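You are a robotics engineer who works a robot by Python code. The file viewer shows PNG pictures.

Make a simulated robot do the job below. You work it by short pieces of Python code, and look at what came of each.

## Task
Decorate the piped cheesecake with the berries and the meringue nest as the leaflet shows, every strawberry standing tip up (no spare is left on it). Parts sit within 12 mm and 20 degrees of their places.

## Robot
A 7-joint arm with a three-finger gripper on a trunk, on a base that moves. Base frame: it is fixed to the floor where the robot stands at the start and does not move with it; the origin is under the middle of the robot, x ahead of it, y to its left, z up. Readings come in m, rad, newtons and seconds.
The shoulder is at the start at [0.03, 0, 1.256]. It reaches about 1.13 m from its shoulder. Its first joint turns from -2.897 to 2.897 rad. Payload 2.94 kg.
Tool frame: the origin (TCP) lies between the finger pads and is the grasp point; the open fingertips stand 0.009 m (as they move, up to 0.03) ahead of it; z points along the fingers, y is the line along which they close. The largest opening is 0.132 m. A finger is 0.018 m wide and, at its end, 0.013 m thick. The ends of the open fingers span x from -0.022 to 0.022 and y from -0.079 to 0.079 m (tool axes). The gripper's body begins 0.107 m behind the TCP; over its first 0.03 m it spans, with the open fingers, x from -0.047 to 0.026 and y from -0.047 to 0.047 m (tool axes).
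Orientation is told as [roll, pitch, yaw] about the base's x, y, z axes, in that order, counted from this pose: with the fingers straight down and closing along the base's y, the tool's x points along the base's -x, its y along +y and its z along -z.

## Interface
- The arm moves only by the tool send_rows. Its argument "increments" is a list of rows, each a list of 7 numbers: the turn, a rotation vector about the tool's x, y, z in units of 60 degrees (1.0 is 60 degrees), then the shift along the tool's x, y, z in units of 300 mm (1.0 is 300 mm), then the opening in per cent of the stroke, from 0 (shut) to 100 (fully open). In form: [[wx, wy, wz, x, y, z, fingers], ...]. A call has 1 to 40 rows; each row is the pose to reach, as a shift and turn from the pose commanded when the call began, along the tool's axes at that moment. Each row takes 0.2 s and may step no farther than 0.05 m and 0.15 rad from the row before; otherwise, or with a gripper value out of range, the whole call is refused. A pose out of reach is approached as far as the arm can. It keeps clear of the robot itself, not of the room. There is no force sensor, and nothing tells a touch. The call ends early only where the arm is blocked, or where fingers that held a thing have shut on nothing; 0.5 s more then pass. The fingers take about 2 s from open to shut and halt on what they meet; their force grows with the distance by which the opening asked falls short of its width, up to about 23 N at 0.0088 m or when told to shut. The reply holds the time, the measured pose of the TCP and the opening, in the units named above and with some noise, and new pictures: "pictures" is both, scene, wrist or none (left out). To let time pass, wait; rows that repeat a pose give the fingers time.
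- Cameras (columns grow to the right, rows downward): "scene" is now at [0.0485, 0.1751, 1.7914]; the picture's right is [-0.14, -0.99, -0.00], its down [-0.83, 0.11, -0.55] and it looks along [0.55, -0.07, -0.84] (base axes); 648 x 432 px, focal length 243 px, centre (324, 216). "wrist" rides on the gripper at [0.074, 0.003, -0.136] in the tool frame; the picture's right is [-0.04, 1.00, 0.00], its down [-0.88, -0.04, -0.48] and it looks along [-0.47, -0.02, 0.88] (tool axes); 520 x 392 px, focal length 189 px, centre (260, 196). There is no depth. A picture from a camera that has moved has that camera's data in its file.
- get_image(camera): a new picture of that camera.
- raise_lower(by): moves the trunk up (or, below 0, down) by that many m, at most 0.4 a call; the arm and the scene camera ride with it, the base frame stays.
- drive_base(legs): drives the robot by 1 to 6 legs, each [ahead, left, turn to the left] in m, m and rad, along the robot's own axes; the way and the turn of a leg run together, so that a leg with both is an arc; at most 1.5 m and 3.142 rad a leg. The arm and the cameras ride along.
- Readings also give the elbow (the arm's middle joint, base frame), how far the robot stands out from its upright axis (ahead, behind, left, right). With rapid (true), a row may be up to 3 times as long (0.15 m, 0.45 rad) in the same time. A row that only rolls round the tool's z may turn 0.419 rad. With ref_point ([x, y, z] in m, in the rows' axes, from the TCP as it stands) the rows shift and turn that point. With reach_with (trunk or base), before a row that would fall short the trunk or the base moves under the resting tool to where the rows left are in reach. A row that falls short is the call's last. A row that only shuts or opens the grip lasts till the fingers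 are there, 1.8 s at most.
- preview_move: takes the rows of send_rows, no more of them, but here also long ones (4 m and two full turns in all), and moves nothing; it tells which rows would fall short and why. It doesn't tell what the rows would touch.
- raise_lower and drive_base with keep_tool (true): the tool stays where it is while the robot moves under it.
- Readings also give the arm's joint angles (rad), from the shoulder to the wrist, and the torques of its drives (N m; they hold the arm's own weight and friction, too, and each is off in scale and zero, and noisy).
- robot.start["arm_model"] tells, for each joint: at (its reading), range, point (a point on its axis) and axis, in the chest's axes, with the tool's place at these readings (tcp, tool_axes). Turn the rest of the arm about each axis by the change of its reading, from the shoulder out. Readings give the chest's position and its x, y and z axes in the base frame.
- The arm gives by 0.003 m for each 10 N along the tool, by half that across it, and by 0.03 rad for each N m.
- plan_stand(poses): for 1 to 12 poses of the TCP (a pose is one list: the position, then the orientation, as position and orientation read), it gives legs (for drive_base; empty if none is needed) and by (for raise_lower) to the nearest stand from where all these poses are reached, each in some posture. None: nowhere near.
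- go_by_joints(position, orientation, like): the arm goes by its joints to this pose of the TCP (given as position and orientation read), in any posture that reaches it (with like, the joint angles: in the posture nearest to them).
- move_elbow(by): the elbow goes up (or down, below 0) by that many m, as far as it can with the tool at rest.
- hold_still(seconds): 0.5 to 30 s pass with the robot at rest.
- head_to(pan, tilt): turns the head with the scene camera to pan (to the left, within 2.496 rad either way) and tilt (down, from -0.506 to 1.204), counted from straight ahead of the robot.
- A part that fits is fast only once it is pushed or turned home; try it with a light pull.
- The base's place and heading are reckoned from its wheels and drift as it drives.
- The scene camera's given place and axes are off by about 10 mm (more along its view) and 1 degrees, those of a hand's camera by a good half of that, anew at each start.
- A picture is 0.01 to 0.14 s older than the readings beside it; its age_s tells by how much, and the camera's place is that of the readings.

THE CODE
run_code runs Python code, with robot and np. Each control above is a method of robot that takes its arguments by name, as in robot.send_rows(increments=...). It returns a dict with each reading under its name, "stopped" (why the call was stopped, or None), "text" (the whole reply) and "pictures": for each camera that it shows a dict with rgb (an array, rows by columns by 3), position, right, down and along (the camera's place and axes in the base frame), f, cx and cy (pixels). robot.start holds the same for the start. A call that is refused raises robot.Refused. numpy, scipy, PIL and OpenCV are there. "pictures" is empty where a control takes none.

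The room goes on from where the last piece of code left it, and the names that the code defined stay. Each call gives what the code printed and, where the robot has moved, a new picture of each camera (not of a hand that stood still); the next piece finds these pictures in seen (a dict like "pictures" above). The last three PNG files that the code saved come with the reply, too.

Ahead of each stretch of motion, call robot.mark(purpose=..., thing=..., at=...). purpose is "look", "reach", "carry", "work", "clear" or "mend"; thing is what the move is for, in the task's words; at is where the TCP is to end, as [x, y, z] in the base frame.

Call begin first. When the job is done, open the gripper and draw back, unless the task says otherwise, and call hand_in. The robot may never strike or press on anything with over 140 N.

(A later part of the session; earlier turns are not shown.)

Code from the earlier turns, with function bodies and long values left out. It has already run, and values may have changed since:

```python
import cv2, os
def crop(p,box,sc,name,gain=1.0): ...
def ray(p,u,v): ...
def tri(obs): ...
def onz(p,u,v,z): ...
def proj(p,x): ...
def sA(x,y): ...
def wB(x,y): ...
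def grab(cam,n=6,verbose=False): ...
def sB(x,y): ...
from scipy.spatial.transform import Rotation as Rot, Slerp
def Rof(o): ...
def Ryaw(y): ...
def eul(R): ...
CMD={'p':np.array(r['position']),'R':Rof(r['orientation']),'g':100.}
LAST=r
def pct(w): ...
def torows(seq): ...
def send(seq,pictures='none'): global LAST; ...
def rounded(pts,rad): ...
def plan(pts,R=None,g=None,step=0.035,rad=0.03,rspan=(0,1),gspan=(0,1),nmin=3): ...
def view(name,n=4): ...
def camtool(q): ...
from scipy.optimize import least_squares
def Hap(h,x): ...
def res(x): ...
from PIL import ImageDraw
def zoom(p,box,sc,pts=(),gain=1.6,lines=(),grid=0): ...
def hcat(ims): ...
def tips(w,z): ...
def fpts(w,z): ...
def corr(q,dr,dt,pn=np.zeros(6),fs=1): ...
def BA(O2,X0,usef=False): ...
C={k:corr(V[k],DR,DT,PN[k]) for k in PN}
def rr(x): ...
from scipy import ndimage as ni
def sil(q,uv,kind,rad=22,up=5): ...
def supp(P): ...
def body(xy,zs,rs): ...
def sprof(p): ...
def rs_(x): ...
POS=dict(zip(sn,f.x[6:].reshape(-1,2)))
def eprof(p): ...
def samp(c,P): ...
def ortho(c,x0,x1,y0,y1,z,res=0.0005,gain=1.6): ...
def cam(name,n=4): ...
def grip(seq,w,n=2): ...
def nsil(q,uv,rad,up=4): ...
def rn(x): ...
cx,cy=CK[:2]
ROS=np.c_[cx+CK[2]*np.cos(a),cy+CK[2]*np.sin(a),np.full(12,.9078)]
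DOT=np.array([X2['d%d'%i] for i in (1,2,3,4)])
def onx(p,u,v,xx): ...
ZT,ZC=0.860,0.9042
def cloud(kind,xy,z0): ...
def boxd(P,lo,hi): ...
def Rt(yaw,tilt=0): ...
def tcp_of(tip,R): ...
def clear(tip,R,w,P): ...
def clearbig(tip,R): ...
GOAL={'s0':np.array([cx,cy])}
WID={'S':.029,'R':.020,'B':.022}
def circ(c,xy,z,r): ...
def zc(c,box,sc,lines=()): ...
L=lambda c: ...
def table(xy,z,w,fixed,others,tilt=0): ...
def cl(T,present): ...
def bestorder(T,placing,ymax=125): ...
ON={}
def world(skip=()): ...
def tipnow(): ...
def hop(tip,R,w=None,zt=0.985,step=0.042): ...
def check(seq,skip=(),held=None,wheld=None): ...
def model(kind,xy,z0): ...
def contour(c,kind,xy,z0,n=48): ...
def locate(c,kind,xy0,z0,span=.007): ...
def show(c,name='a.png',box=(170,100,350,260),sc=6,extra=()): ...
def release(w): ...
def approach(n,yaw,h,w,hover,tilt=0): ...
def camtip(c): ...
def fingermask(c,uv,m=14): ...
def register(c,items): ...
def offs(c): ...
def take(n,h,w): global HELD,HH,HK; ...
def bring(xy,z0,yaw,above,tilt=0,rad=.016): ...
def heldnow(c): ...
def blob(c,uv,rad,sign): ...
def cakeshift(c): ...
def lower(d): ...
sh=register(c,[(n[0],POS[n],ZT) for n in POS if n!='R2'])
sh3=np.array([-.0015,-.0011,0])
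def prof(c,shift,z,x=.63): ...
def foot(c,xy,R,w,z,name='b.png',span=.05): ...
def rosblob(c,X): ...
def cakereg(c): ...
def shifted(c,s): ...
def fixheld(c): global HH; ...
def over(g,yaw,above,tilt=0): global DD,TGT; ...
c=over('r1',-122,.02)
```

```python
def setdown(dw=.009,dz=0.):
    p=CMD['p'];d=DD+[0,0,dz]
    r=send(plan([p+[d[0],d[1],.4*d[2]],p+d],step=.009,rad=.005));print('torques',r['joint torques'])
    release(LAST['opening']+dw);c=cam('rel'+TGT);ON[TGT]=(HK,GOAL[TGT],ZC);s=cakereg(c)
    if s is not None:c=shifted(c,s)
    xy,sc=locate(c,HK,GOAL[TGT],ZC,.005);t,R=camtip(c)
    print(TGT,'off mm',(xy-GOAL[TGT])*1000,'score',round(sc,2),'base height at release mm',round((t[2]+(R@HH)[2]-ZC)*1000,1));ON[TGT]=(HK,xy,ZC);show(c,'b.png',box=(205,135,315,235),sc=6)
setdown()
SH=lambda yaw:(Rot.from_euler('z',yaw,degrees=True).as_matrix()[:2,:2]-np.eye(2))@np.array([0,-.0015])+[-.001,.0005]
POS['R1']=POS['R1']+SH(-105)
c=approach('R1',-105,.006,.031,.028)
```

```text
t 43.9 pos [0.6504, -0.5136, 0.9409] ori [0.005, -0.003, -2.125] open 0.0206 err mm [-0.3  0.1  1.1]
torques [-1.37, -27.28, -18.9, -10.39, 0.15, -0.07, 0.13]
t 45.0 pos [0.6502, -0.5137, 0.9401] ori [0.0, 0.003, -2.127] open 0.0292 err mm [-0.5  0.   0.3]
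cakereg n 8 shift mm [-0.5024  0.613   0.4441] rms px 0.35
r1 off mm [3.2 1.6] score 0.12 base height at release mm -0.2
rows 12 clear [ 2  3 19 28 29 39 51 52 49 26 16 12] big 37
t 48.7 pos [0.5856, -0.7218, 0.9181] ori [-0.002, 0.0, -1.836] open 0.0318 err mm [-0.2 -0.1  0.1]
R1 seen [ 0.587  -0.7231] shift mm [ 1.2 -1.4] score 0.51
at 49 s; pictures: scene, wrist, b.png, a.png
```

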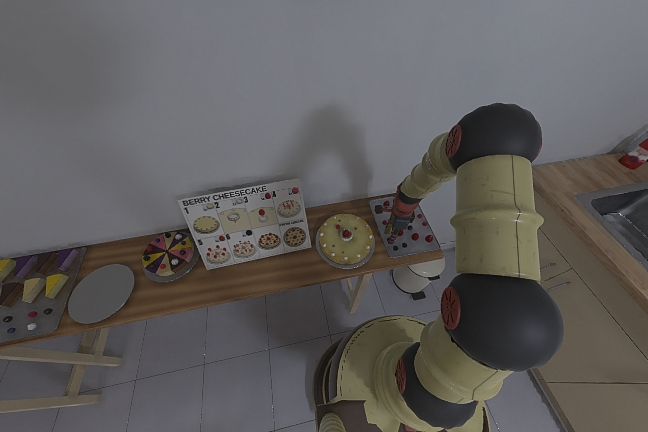

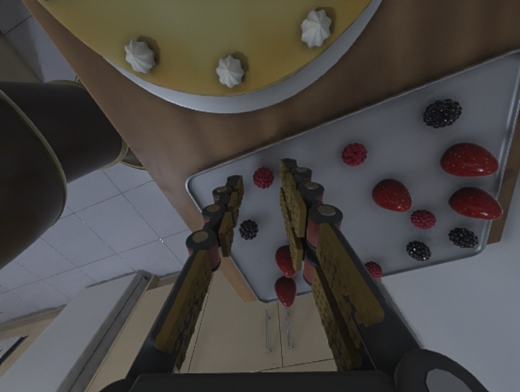

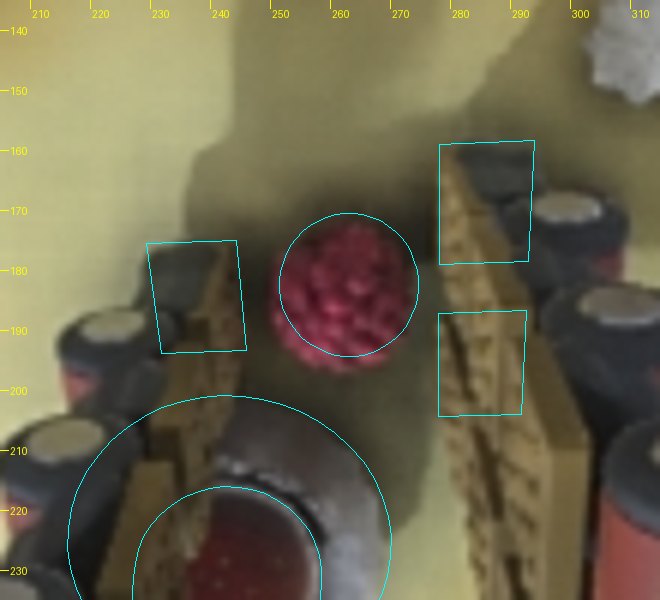

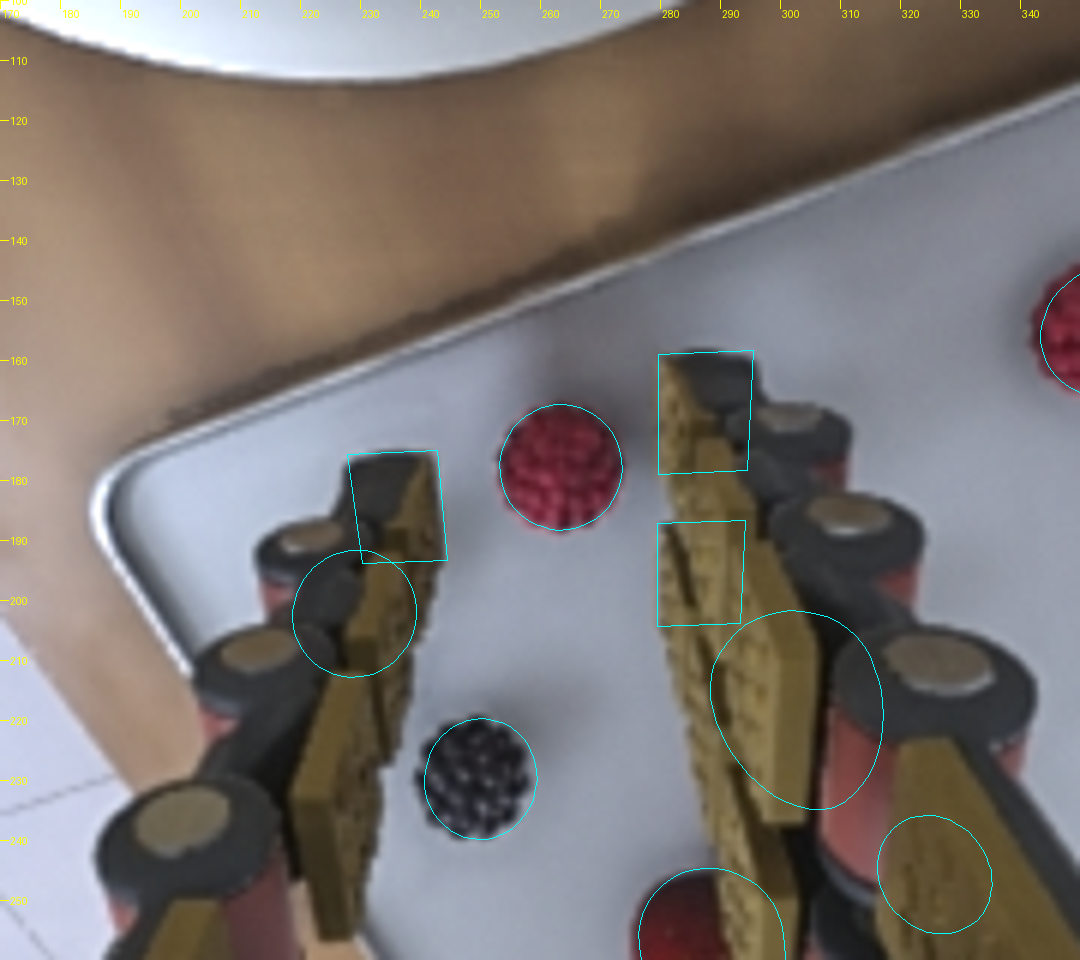

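```python
def locate(c,kind,xy0,z0,span=.007):
    I=c['rgb'];xy0=np.array(xy0,float)
    if kind in 'SR':G=np.log((I[...,1]+8.)/(I[...,0]+8.))+.25*np.log(I[...,1]+25.)
    elif kind=='B':G=np.log(I[...,1]+25.)+np.log((I[...,1]+10.)/(I[...,2]+10.))
    else:G=np.log(I[...,1]+25.)
    for sp,st_ in [(span,.001),(.0012,.0002)]:
        P,N=contour(c,kind,xy0,z0);X0=np.r_[xy0,z0+.013];u0=proj(c,X0);best=(-1e9,)
        for dx in np.arange(-sp,sp+1e-9,st_):
            for dy in np.arange(-sp,sp+1e-9,st_):
                Q=P+proj(c,X0+[dx,dy,0])-u0;g=lambda A:ni.map_coordinates(G,[A[:,1]-.5,A[:,0]-.5],order=1,mode='nearest')
                sc=np.clip(g(Q+1.2*N)-g(Q-1.2*N),-.1,.7).mean()
                if sc>best[0]:best=(sc,dx,dy)
        xy0=xy0+best[1:]
    return xy0,best[0]
cc=shifted(C['relr1'],cakereg(C['relr1']));xy,sc=locate(cc,'R',GOAL['r1'],ZC);print((xy-GOAL['r1'])*1000,sc);ON['r1']=('R',xy,ZC)
take('R1',.0065,.016);fixheld(C['gR1'])
assert .0185<LAST['opening']<.023
c=over('r5',-110,.02)
```

```text
cakereg n 8 shift mm [-0.5024  0.613   0.4441] rms px 0.35
[1.2 0.6] 0.3727490162481291
t 51.1 pos [0.5875, -0.7247, 0.8968] ori [0.003, 0.002, -1.836] open 0.0211 err mm [ 0.7 -0.3  0.7]
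torques [-0.64, -24.2, -17.99, -8.85, 0.0, -0.08, 0.11]
base of berry from the tips (tool, mm) [-0.0309  0.0009  6.4996] score 0.42 tip z 0.8674911940658473
register n 8 shift mm [-1.7026  1.9182  0.7014] rms px 0.57
HH mm [0.4068 0.0872 6.7903] 0.42
rows 9 clear [ 7 11 26 57 50 51 32 16 11] big 121
t 54.0 pos [0.6134, -0.5882, 0.9608] ori [0.001, -0.001, -1.921] open 0.0211 err mm [ 0.1  0.3 -0.2]
torques [-0.28, -24.84, -18.73, -10.05, 0.17, -0.17, 0.02]
cakereg n 9 shift mm [-1.7885 -0.2226 -1.3591] rms px 0.32
held berry base [ 0.6142 -0.5876  0.9244] slip mm [-0.2 -0.2] score 0.53
to go mm [  0.8395  -0.5736 -20.1525] finger clearance when open 6.8
at 54 s; pictures: scene, wrist, a.png
```

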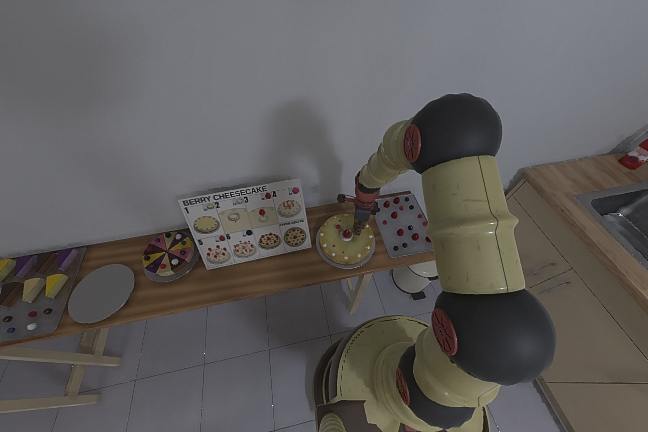

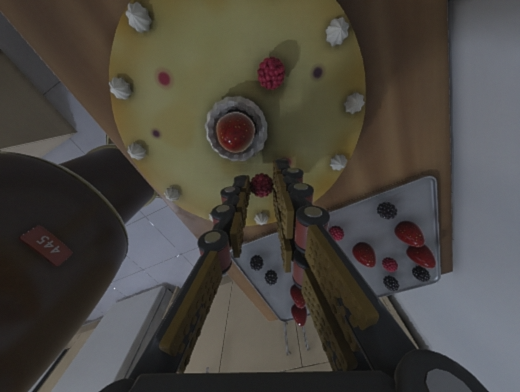

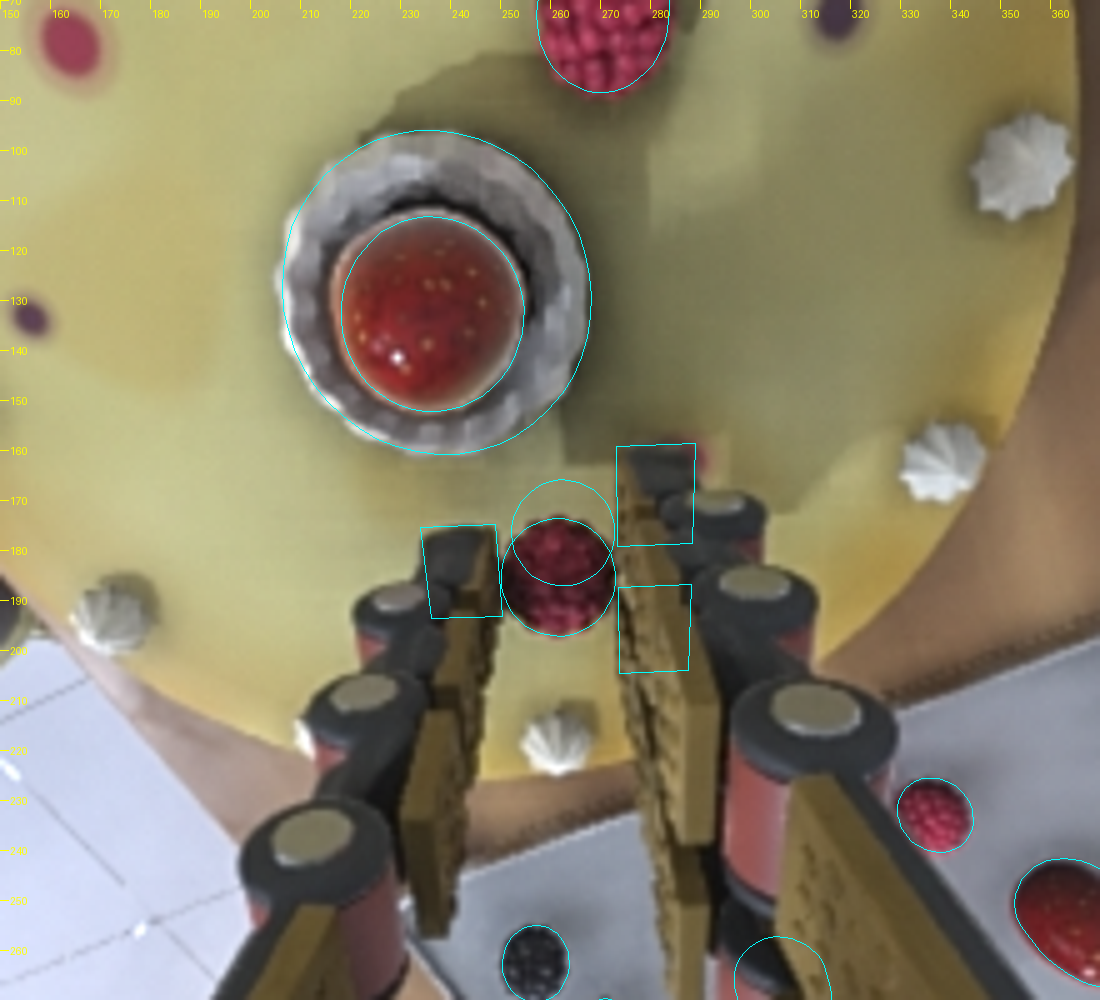

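```python
ON['s0']=('S',np.array([cx-.0012,cy]),ZC+.0055);WID['R']=.021
def opts(n,h,w,skip=(),tilt=0,extra=(),ys=range(-130,131,10),xy=None):
    if n in POS:tip=np.r_[POS[n],ZT+h]
    else:tip=np.r_[GOAL[n] if xy is None else xy,ZC+h]
    P=np.concatenate([world((n,)+tuple(skip))[:-288]]+[cloud(m[0].upper(),GOAL[m],ZC) for m in extra if m!=n])
    print(n,'',' '.join('%3d%s'%(round(1000*clear(tip,Rt(np.radians(y),np.radians(tilt)),w,P)),'*' if clearbig(tip,Rt(np.radians(y),np.radians(tilt)))<.02 else ' ') for y in ys))
def head(ys=range(-130,131,10)):print('   ',' '.join('%4d'%y for y in ys))
head()
opts('R3',.0065,.031);opts('R4',.0075,.029);opts('R5',.007,.030);opts('R4',.0075,.029,['R5']);opts('R5',.007,.030,['R4']);opts('R6',.0065,.031)
for g,ex in [('r2',['r5']),('r6',['r5','r2']),('r3',['r5','r2','r6']),('r4',['r5','r2','r6','r3'])]:opts(g,.0065,.030,extra=ex)
```

```text
-130 -120 -110 -100  -90  -80  -70  -60  -50  -40  -30  -20  -10    0   10   20   30   40   50   60   70   80   90  100  110  120  130
R3    6    7    7   10   11    7    3    0   -1   -1   -1   -1    0    3    2   -1   -1   -1   -1   -1    1    5    9   12   16   12    8 
R4    0   -2   -1    0    0    0    1    0   -1   -2    0    0    0    0    0    0    0    0    0    0    0    0    0    0    0    0    0 
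R5    0    0    0    0    0    2    3    2    0    0    0    0    0    0    0    0    0    0    0   -2   -2    1    1    0    0    0   -1 
R4    0    0    0    0    0    0    1    0    0    0    0    0    0    0    0    0    0    0    0    0    0    0    0    0    0    0    0 
R5    0    0    0    0    0    2    5    2    0    0    0    0    0    0    0    0    0    0    0    0    3    5    1    0    0    0    0 
R6   -2*  -5*  -5*  -4   -2   -1   -1   -2   -4   -5   -4   -2    2    4    5    6    9   11   10    6    2   -1   -1   -1   -1   -1*  -1*
r2   -5   -6   -4   -1    3    3    4    7    4    0   -2   -4   -6   -6   -6   -4   -4   -2    1    5    9    9    6    2   -1   -5   -5 
r6   -5   -6   -6   -6   -4   -2    0    4    6    3    3    2   -1   -5   -5   -6   -6   -6   -6   -6   -6   -6   -6   -5   -6   -5   -5 
r3   -6   -6   -6   -6   -5   -6   -5   -6   -4   -1    3    2    3    7    3   -1   -3   -4   -6   -6   -6   -5   -5   -3    0    4    8 
r4   -2   -6   -5   -6   -6   -5   -6   -6   -6   -6   -6   -6   -5   -6   -4   -1    2    2    3    7    3   -1   -3   -5   -6   -6   -6
at 54 s; pictures: none, as the robot has not moved
```

```python
SH=lambda yaw:(Rot.from_euler('z',yaw,degrees=True).as_matrix()[:2,:2]-np.eye(2))@np.array([0,-.001])+[-.001,0]
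def go(n,yaw,h,w,hover,tilt=0):
    POS[n]=POS[n]+SH(yaw);old=POS[n].copy();c=approach(n,yaw,h,w,hover,tilt)
    assert np.linalg.norm(POS[n]-old)<.0055 and not LAST['stopped'];return c
setdown()
c=go('R3',-92,.0065,.032,.028)
take('R3',.0065,.016);fixheld(C['gR3'])
assert .0185<LAST['opening']<.023
c=over('r2',-60,.02)
```

```text
t 55.2 pos [0.613, -0.5883, 0.9404] ori [0.001, -0.001, -1.921] open 0.0211 err mm [-1.1  0.8 -0.4]
torques [-0.92, -25.99, -18.36, -8.98, 0.02, -0.22, 0.03]
t 55.9 pos [0.6128, -0.5884, 0.94] ori [0.001, -0.002, -1.921] open 0.03 err mm [-1.3  0.7 -0.8]
cakereg n 7 shift mm [-0.6431  1.8096  1.1826] rms px 0.41
r5 off mm [-0.2 -0.4] score 0.44 base height at release mm -0.8
rows 9 clear [ 4  8 31 52 59 65 34 19 12] big 102
t 58.7 pos [0.6718, -0.7264, 0.9198] ori [0.001, 0.001, -1.61] open 0.0332 err mm [-0.1 -0.2  1.8]
R3 seen [ 0.6703 -0.7258] shift mm [-1.6  0.4] score 0.65
t 60.6 pos [0.6718, -0.7252, 0.8952] ori [-0.001, 0.0, -1.606] open 0.0205 err mm [-0.3  0.7  0.7]
torques [-0.58, -30.48, -19.85, -10.16, 0.09, -0.11, 0.06]
base of berry from the tips (tool, mm) [-1.7005  0.2726  6.4987] score 0.43 tip z 0.8659000214664883
register n 5 shift mm [-2.3795  2.0354  1.291 ] rms px 0.26
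HH mm [-0.8935  0.4364  4.6072] 0.43
rows 13 clear [10 13 21 40 61 47 45 32 24 25 26 15 12] big 56
t 64.3 pos [0.6054, -0.493, 0.9598] ori [-0.001, -0.001, -1.047] open 0.0205 err mm [-0.1 -0.7  1. ]
torques [-0.95, -24.73, -18.89, -9.48, 0.09, -0.25, 0.05]
cakereg n 10 shift mm [-1.329  -2.9325  0.659 ] rms px 0.32
held berry base [ 0.6063 -0.493   0.9248] slip mm [ 0.  -0.4] score 0.47
to go mm [  1.5343   0.1614 -20.6331] finger clearance when open 4.5
at 64 s; pictures: scene, wrist, b.png, a.png
```

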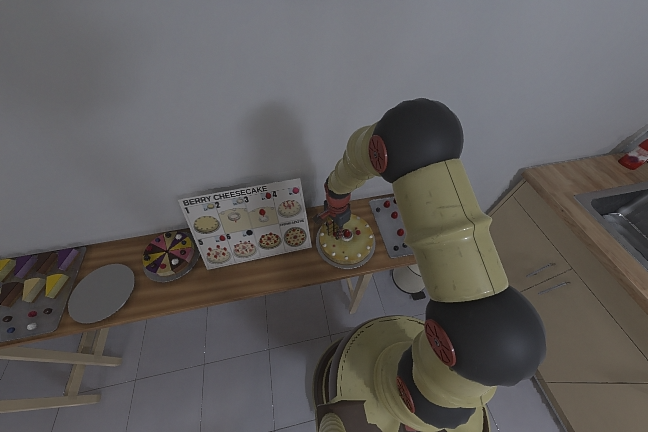

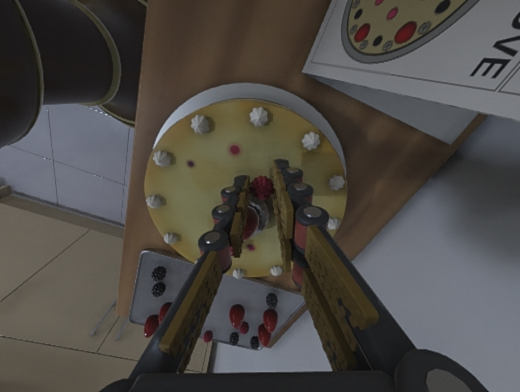

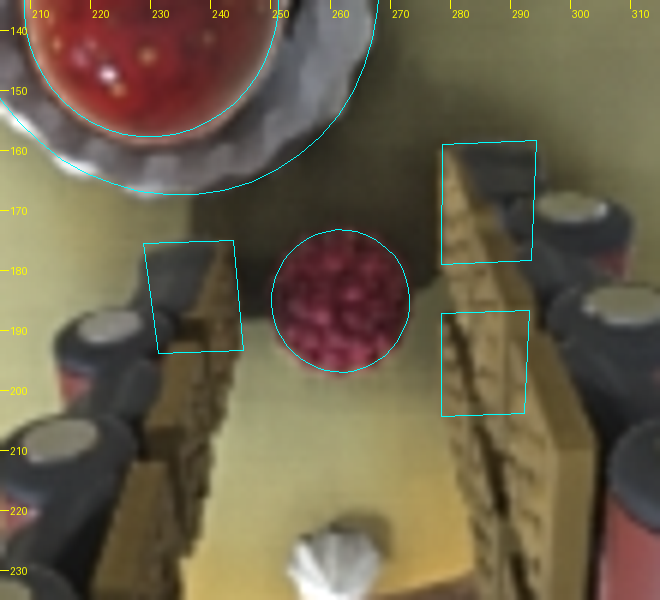

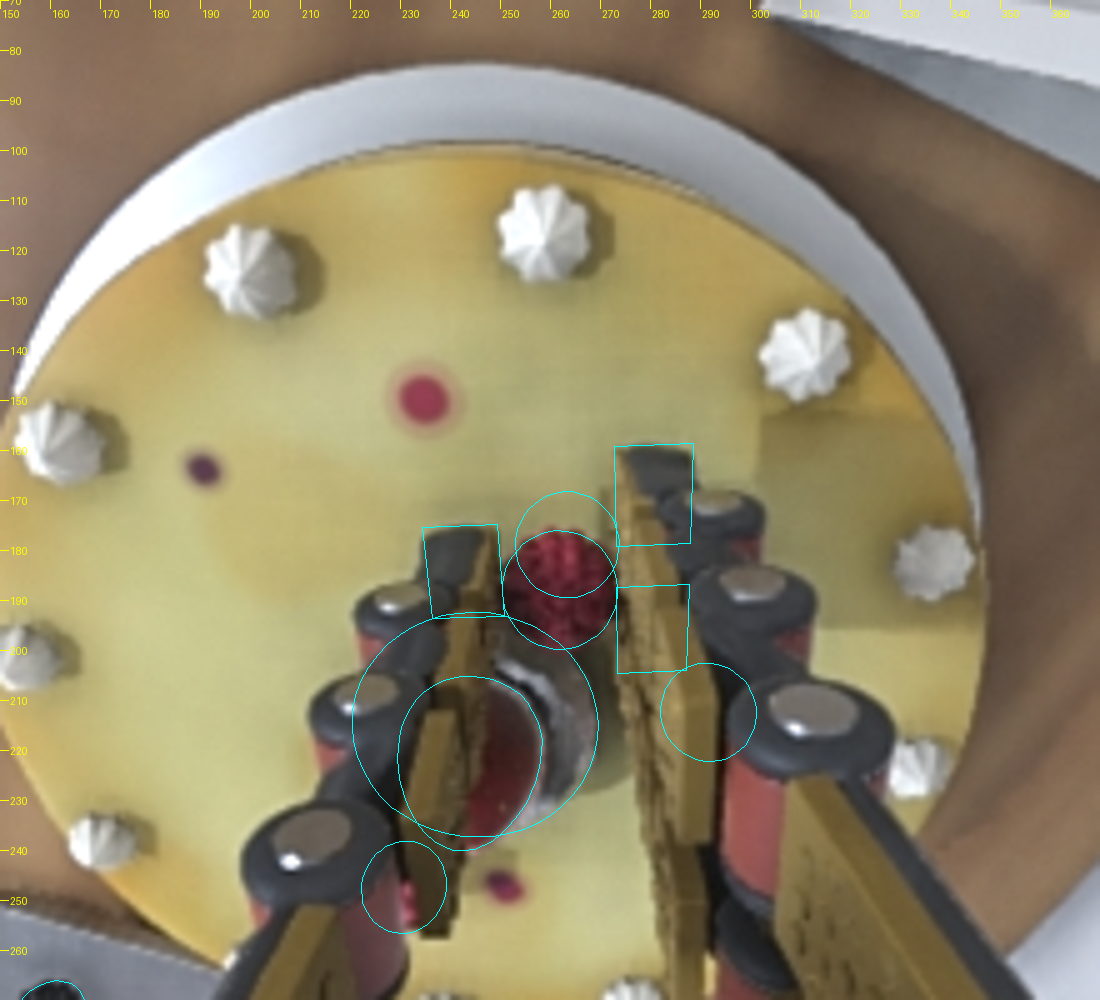

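```python
def offs(c):
    d=camtip(c)[0]-tipnow();s=register(c,[(n[0],POS[n],ZT) for n in POS if np.linalg.norm(POS[n]-tipnow()[:2])>.01])
    zr=LAST['position'][2]-CMD['p'][2]
    d[2]=(d[2]+zr)/2 if s is None else .6*(d[2]-s[2])+.2*d[2]+.2*zr
    return d
setdown()
c=go('R4',-70,.008,.029,.028)
foot(c,POS['R4'],CMD['R'],LAST['opening'],.866,'c.png')
```

```text
t 65.5 pos [0.6073, -0.4925, 0.9389] ori [-0.001, -0.001, -1.047] open 0.0205 err mm [ 0.3 -0.4  0.7]
torques [-0.56, -26.17, -18.4, -8.98, 0.05, -0.19, 0.03]
t 66.3 pos [0.6065, -0.4919, 0.9387] ori [-0.002, -0.001, -1.047] open 0.0294 err mm [-0.5  0.2  0.5]
cakereg n 11 shift mm [-0.3275  0.053   1.1118] rms px 0.38
r2 off mm [-0.8  0.6] score 0.45 base height at release mm 0.2
rows 18 clear [ 4  4 11 26 31 31 34 51 58 71 67 67 67 66 44 25 14 11] big 54
t 70.4 pos [0.6405, -0.9005, 0.9182] ori [-0.002, 0.002, -1.219] open 0.0294 err mm [-1.3 -1.8  0.2]
R4 seen [ 0.6416 -0.8979] shift mm [-0.2  0.8] score 0.63
at 70 s; pictures: scene, wrist, b.png, a.png, c.png
```

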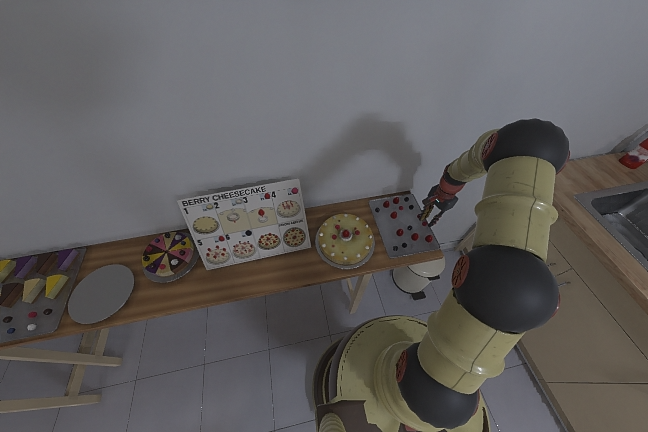

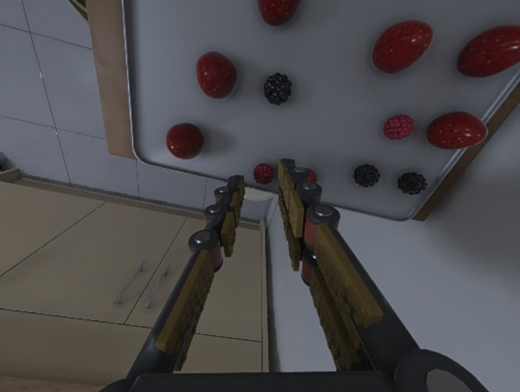

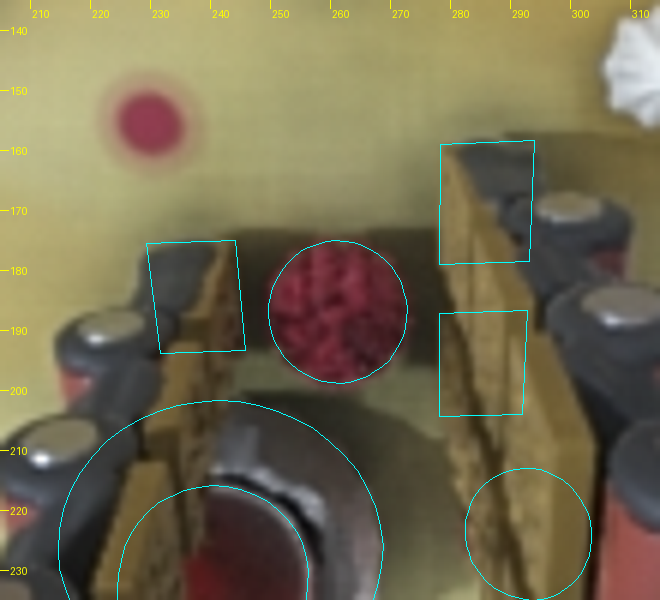

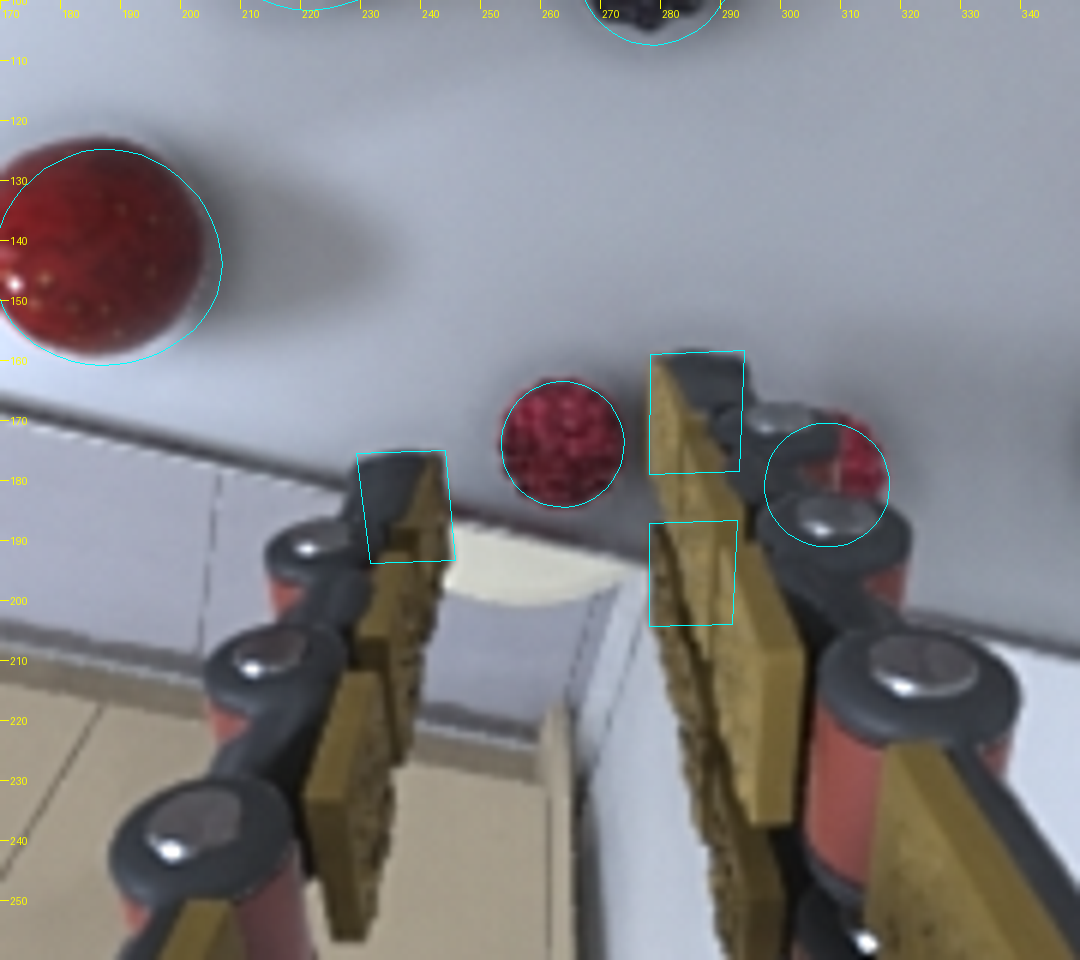

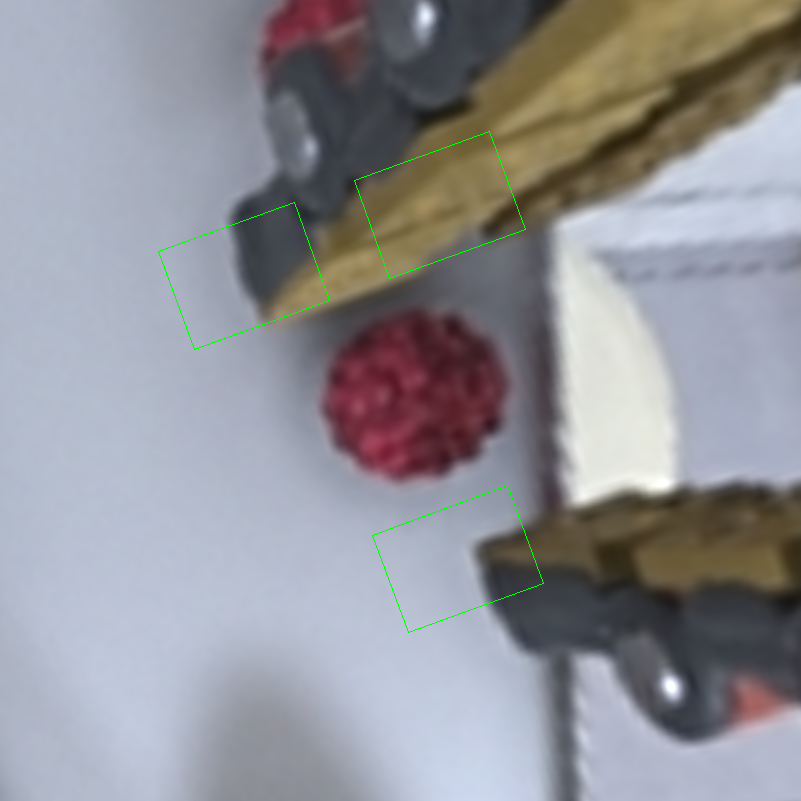

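```python
POS['R4']=POS['R4']+[0,.001]
take('R4',.0075,.016);fixheld(C['gR4'])
assert .0185<LAST['opening']<.023
c=over('r6',-52,.02)
```

```text
register n 9 shift mm [-2.2611  1.7269  0.897 ] rms px 0.43
t 72.8 pos [0.6429, -0.8943, 0.8967] ori [-0.004, 0.003, -1.219] open 0.0209 err mm [-0.4  1.4  0.1]
torques [-0.61, -31.81, -20.65, -11.43, 0.15, -0.06, 0.04]
base of berry from the tips (tool, mm) [0.0613 0.3523 7.5   ] score 0.49 tip z 0.8673444323455589
register n 8 shift mm [-2.6996  2.1525 -0.0432] rms px 0.25
HH mm [0.0611 0.3523 7.3876] 0.48
rows 16 clear [ 3  7 16 37 62 72 64 64 75 59 55 54 36 23 12 10] big 93
t 77.1 pos [0.6522, -0.5615, 0.9607] ori [0.003, 0.001, -0.906] open 0.0209 err mm [-0.5  0.  -0.9]
torques [-1.42, -26.82, -19.24, -10.03, -0.04, -0.07, 0.11]
cakereg n 10 shift mm [-0.6633 -0.5825 -1.1019] rms px 0.4
held berry base [ 0.6528 -0.5609  0.9241] slip mm [0. 0.] score 0.54
to go mm [  1.7021  -0.3463 -19.8919] finger clearance when open 7.4
at 77 s; pictures: scene, wrist, a.png
```

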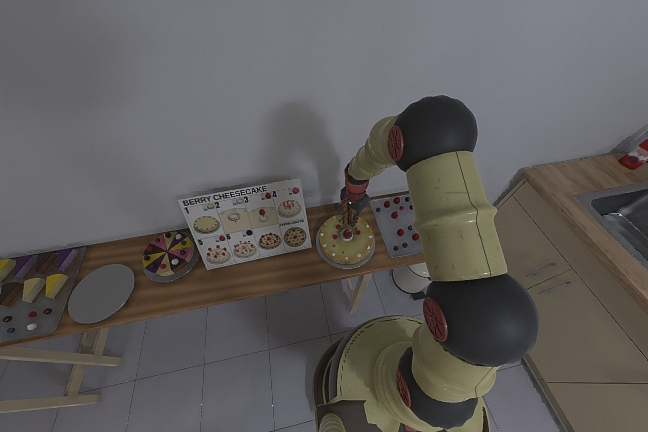

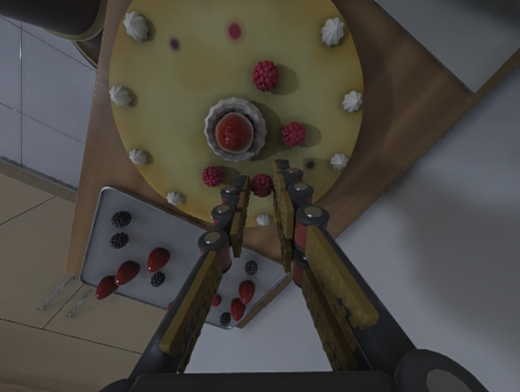

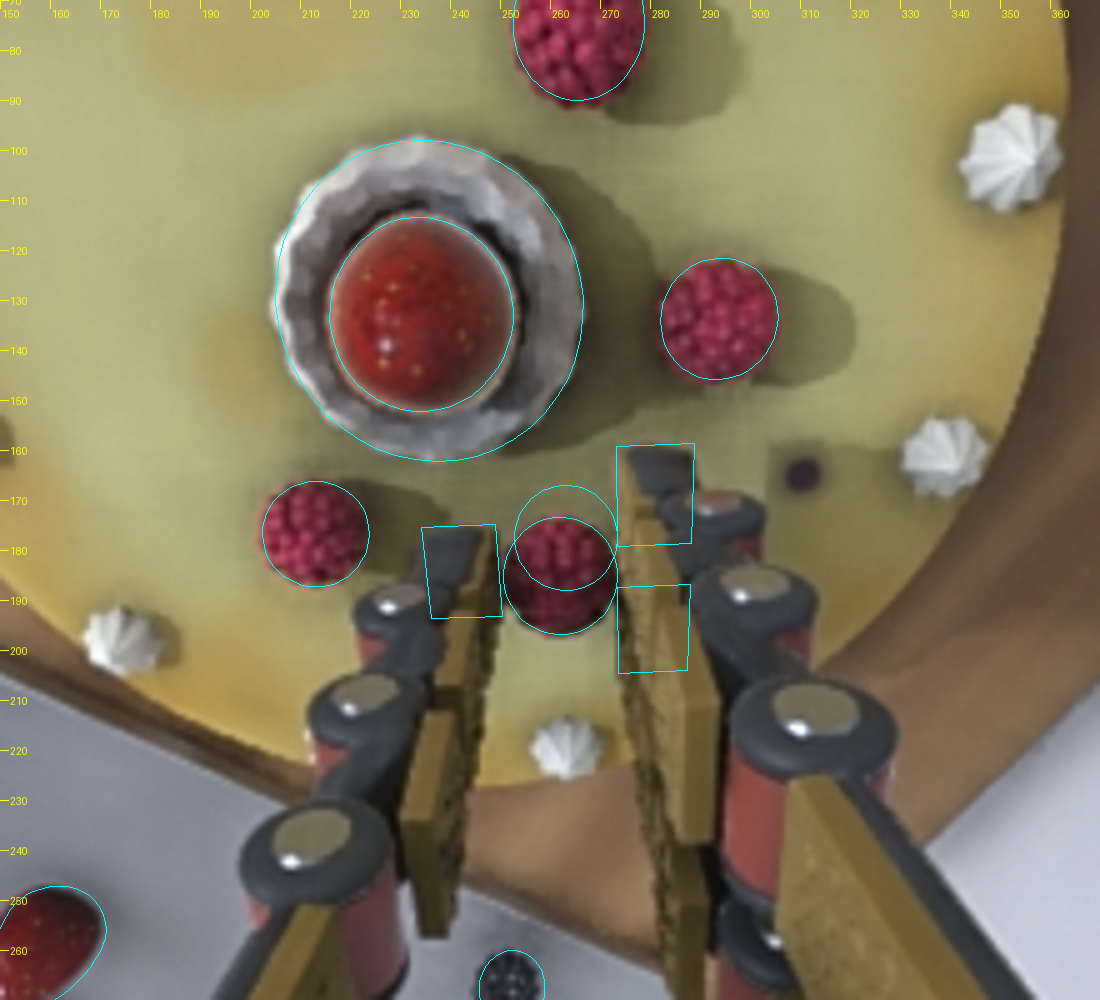

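```python
def over(g,yaw,above,tilt=0):
    global TGT,DD
    c=bring(GOAL[g],ZC,yaw,above,tilt,WID[HK]/2+.0005);s=cakereg(c);c=shifted(c,s) if s is not None else c;hb=heldnow(c);TGT=g
    DD=np.r_[GOAL[g],ZC]-np.r_[hb[1],hb[2]];t,R=camtip(c)
    print('to go mm',DD*1000,'finger clearance when open',round(1000*clear(t+DD,R,WID[HK]+.009,world()[:-288]),1));show(c,extra=[hb,(HK,GOAL[g],ZC)],box=(150,70,370,270),sc=5);return c
setdown()
c=go('R5',-70,.007,.031,.028)
take('R5',.007,.016);fixheld(C['gR5'])
assert .0185<LAST['opening']<.023
c=over('r3',-3,.02)
```

```text
t 78.1 pos [0.6542, -0.5622, 0.9429] ori [0.001, 0.001, -0.906] open 0.0209 err mm [-0.2 -0.3  1.2]
torques [-0.44, -28.33, -19.59, -9.94, 0.16, -0.18, 0.06]
t 79.1 pos [0.6542, -0.5621, 0.9427] ori [0.0, 0.001, -0.907] open 0.03 err mm [-0.2 -0.2  1. ]
cakereg n 7 shift mm [-0.8776 -0.3041  0.1664] rms px 0.26
r6 off mm [-0.8 -0.6] score 0.4 base height at release mm 0.3
rows 15 clear [ 4  5 17 38 55 63 66 73 67 66 71 52 29 16 12] big 92
t 83.3 pos [0.684, -0.8916, 0.9181] ori [0.002, -0.002, -1.219] open 0.03 err mm [ 0.8 -0.8  0.1]
R5 seen [ 0.6842 -0.8894] shift mm [1.  1.4] score 0.63
register n 8 shift mm [-1.2127  2.073   0.5141] rms px 0.23
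t 85.3 pos [0.6835, -0.8905, 0.8967] ori [0.002, 0.0, -1.219] open 0.0201 err mm [ 0.2 -1.4 -0.5]
torques [-1.28, -34.09, -21.33, -11.23, 0.11, -0.01, 0.11]
base of berry from the tips (tool, mm) [-1.2416  0.264   6.9971] score 0.49 tip z 0.8670449987311476
register n 9 shift mm [-2.8011  0.0869  1.0261] rms px 0.34
HH mm [-0.7954  0.2148  6.0171] 0.5
rows 17 clear [ 6 11 23 44 68 73 65 65 72 57 52 39 32 31 24 13 11] big 94
t 89.8 pos [0.5683, -0.5197, 0.9614] ori [0.0, 0.003, -0.051] open 0.0201 err mm [0.8 0.3 1.2]
torques [-0.79, -23.47, -17.77, -9.13, -0.01, -0.1, 0.15]
cakereg n 9 shift mm [ 0.0645 -2.966   0.249 ] rms px 0.29
held berry base [ 0.5679 -0.5188  0.9256] slip mm [0. 0.] score 0.55
to go mm [  0.4367  -1.0145 -21.4137] finger clearance when open 5.7
at 90 s; pictures: scene, wrist, b.png, a.png
```

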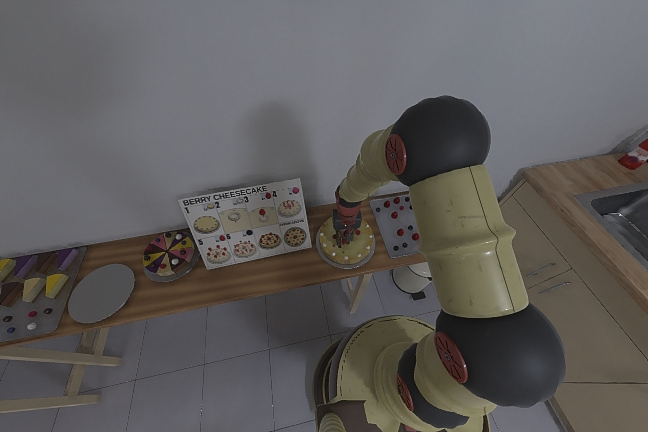

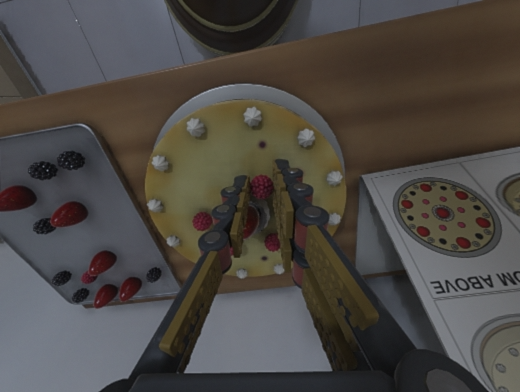

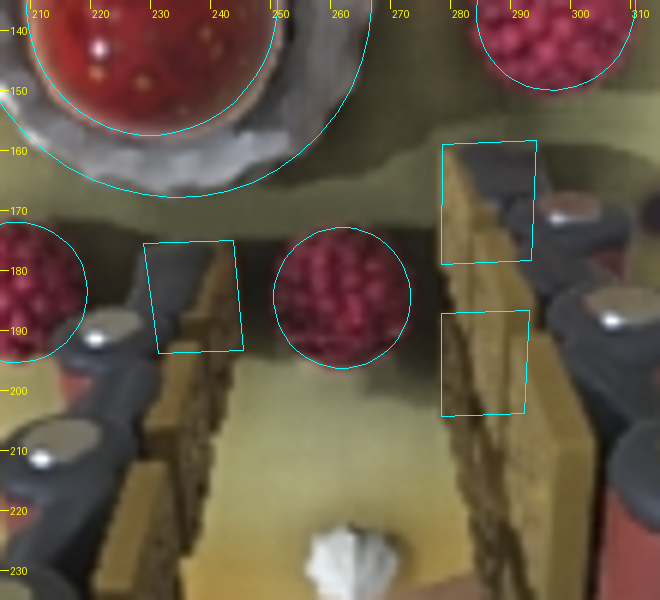

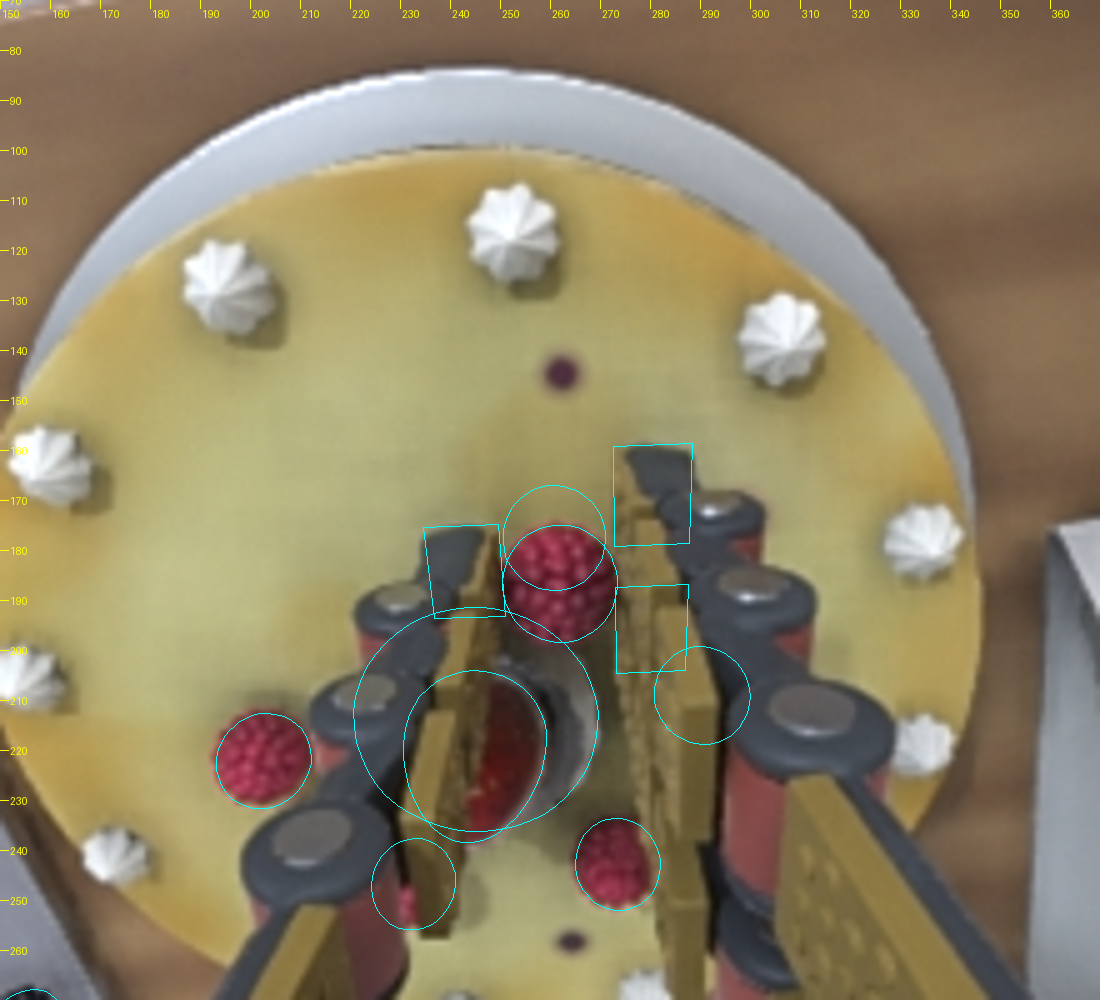

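```python
setdown()
c=go('R6',42,.0065,.032,.03)
```

```text
t 91.0 pos [0.5679, -0.519, 0.9391] ori [-0.004, -0.005, -0.052] open 0.0201 err mm [-0.1  2.   0.3]
torques [-0.47, -23.33, -16.87, -8.08, 0.15, -0.1, -0.02]
t 91.8 pos [0.5665, -0.5203, 0.9396] ori [-0.004, -0.003, -0.052] open 0.0289 err mm [-1.5  0.7  0.8]
cakereg n 10 shift mm [-0.1333 -0.7252  1.3805] rms px 0.27
r3 off mm [-1.2 -0.6] score 0.44 base height at release mm -1.1
rows 16 clear [ 3  3 13 28 30 31 48 57 59 67 64 58 40 24 17 14] big 30
t 96.0 pos [0.7388, -0.8214, 0.9191] ori [0.003, -0.003, 0.735] open 0.0316 err mm [-0.6  1.9 -0.9]
R6 seen [ 0.7382 -0.8227] shift mm [-1.2  0.6] score 0.66
at 96 s; pictures: scene, wrist, b.png, a.png
```

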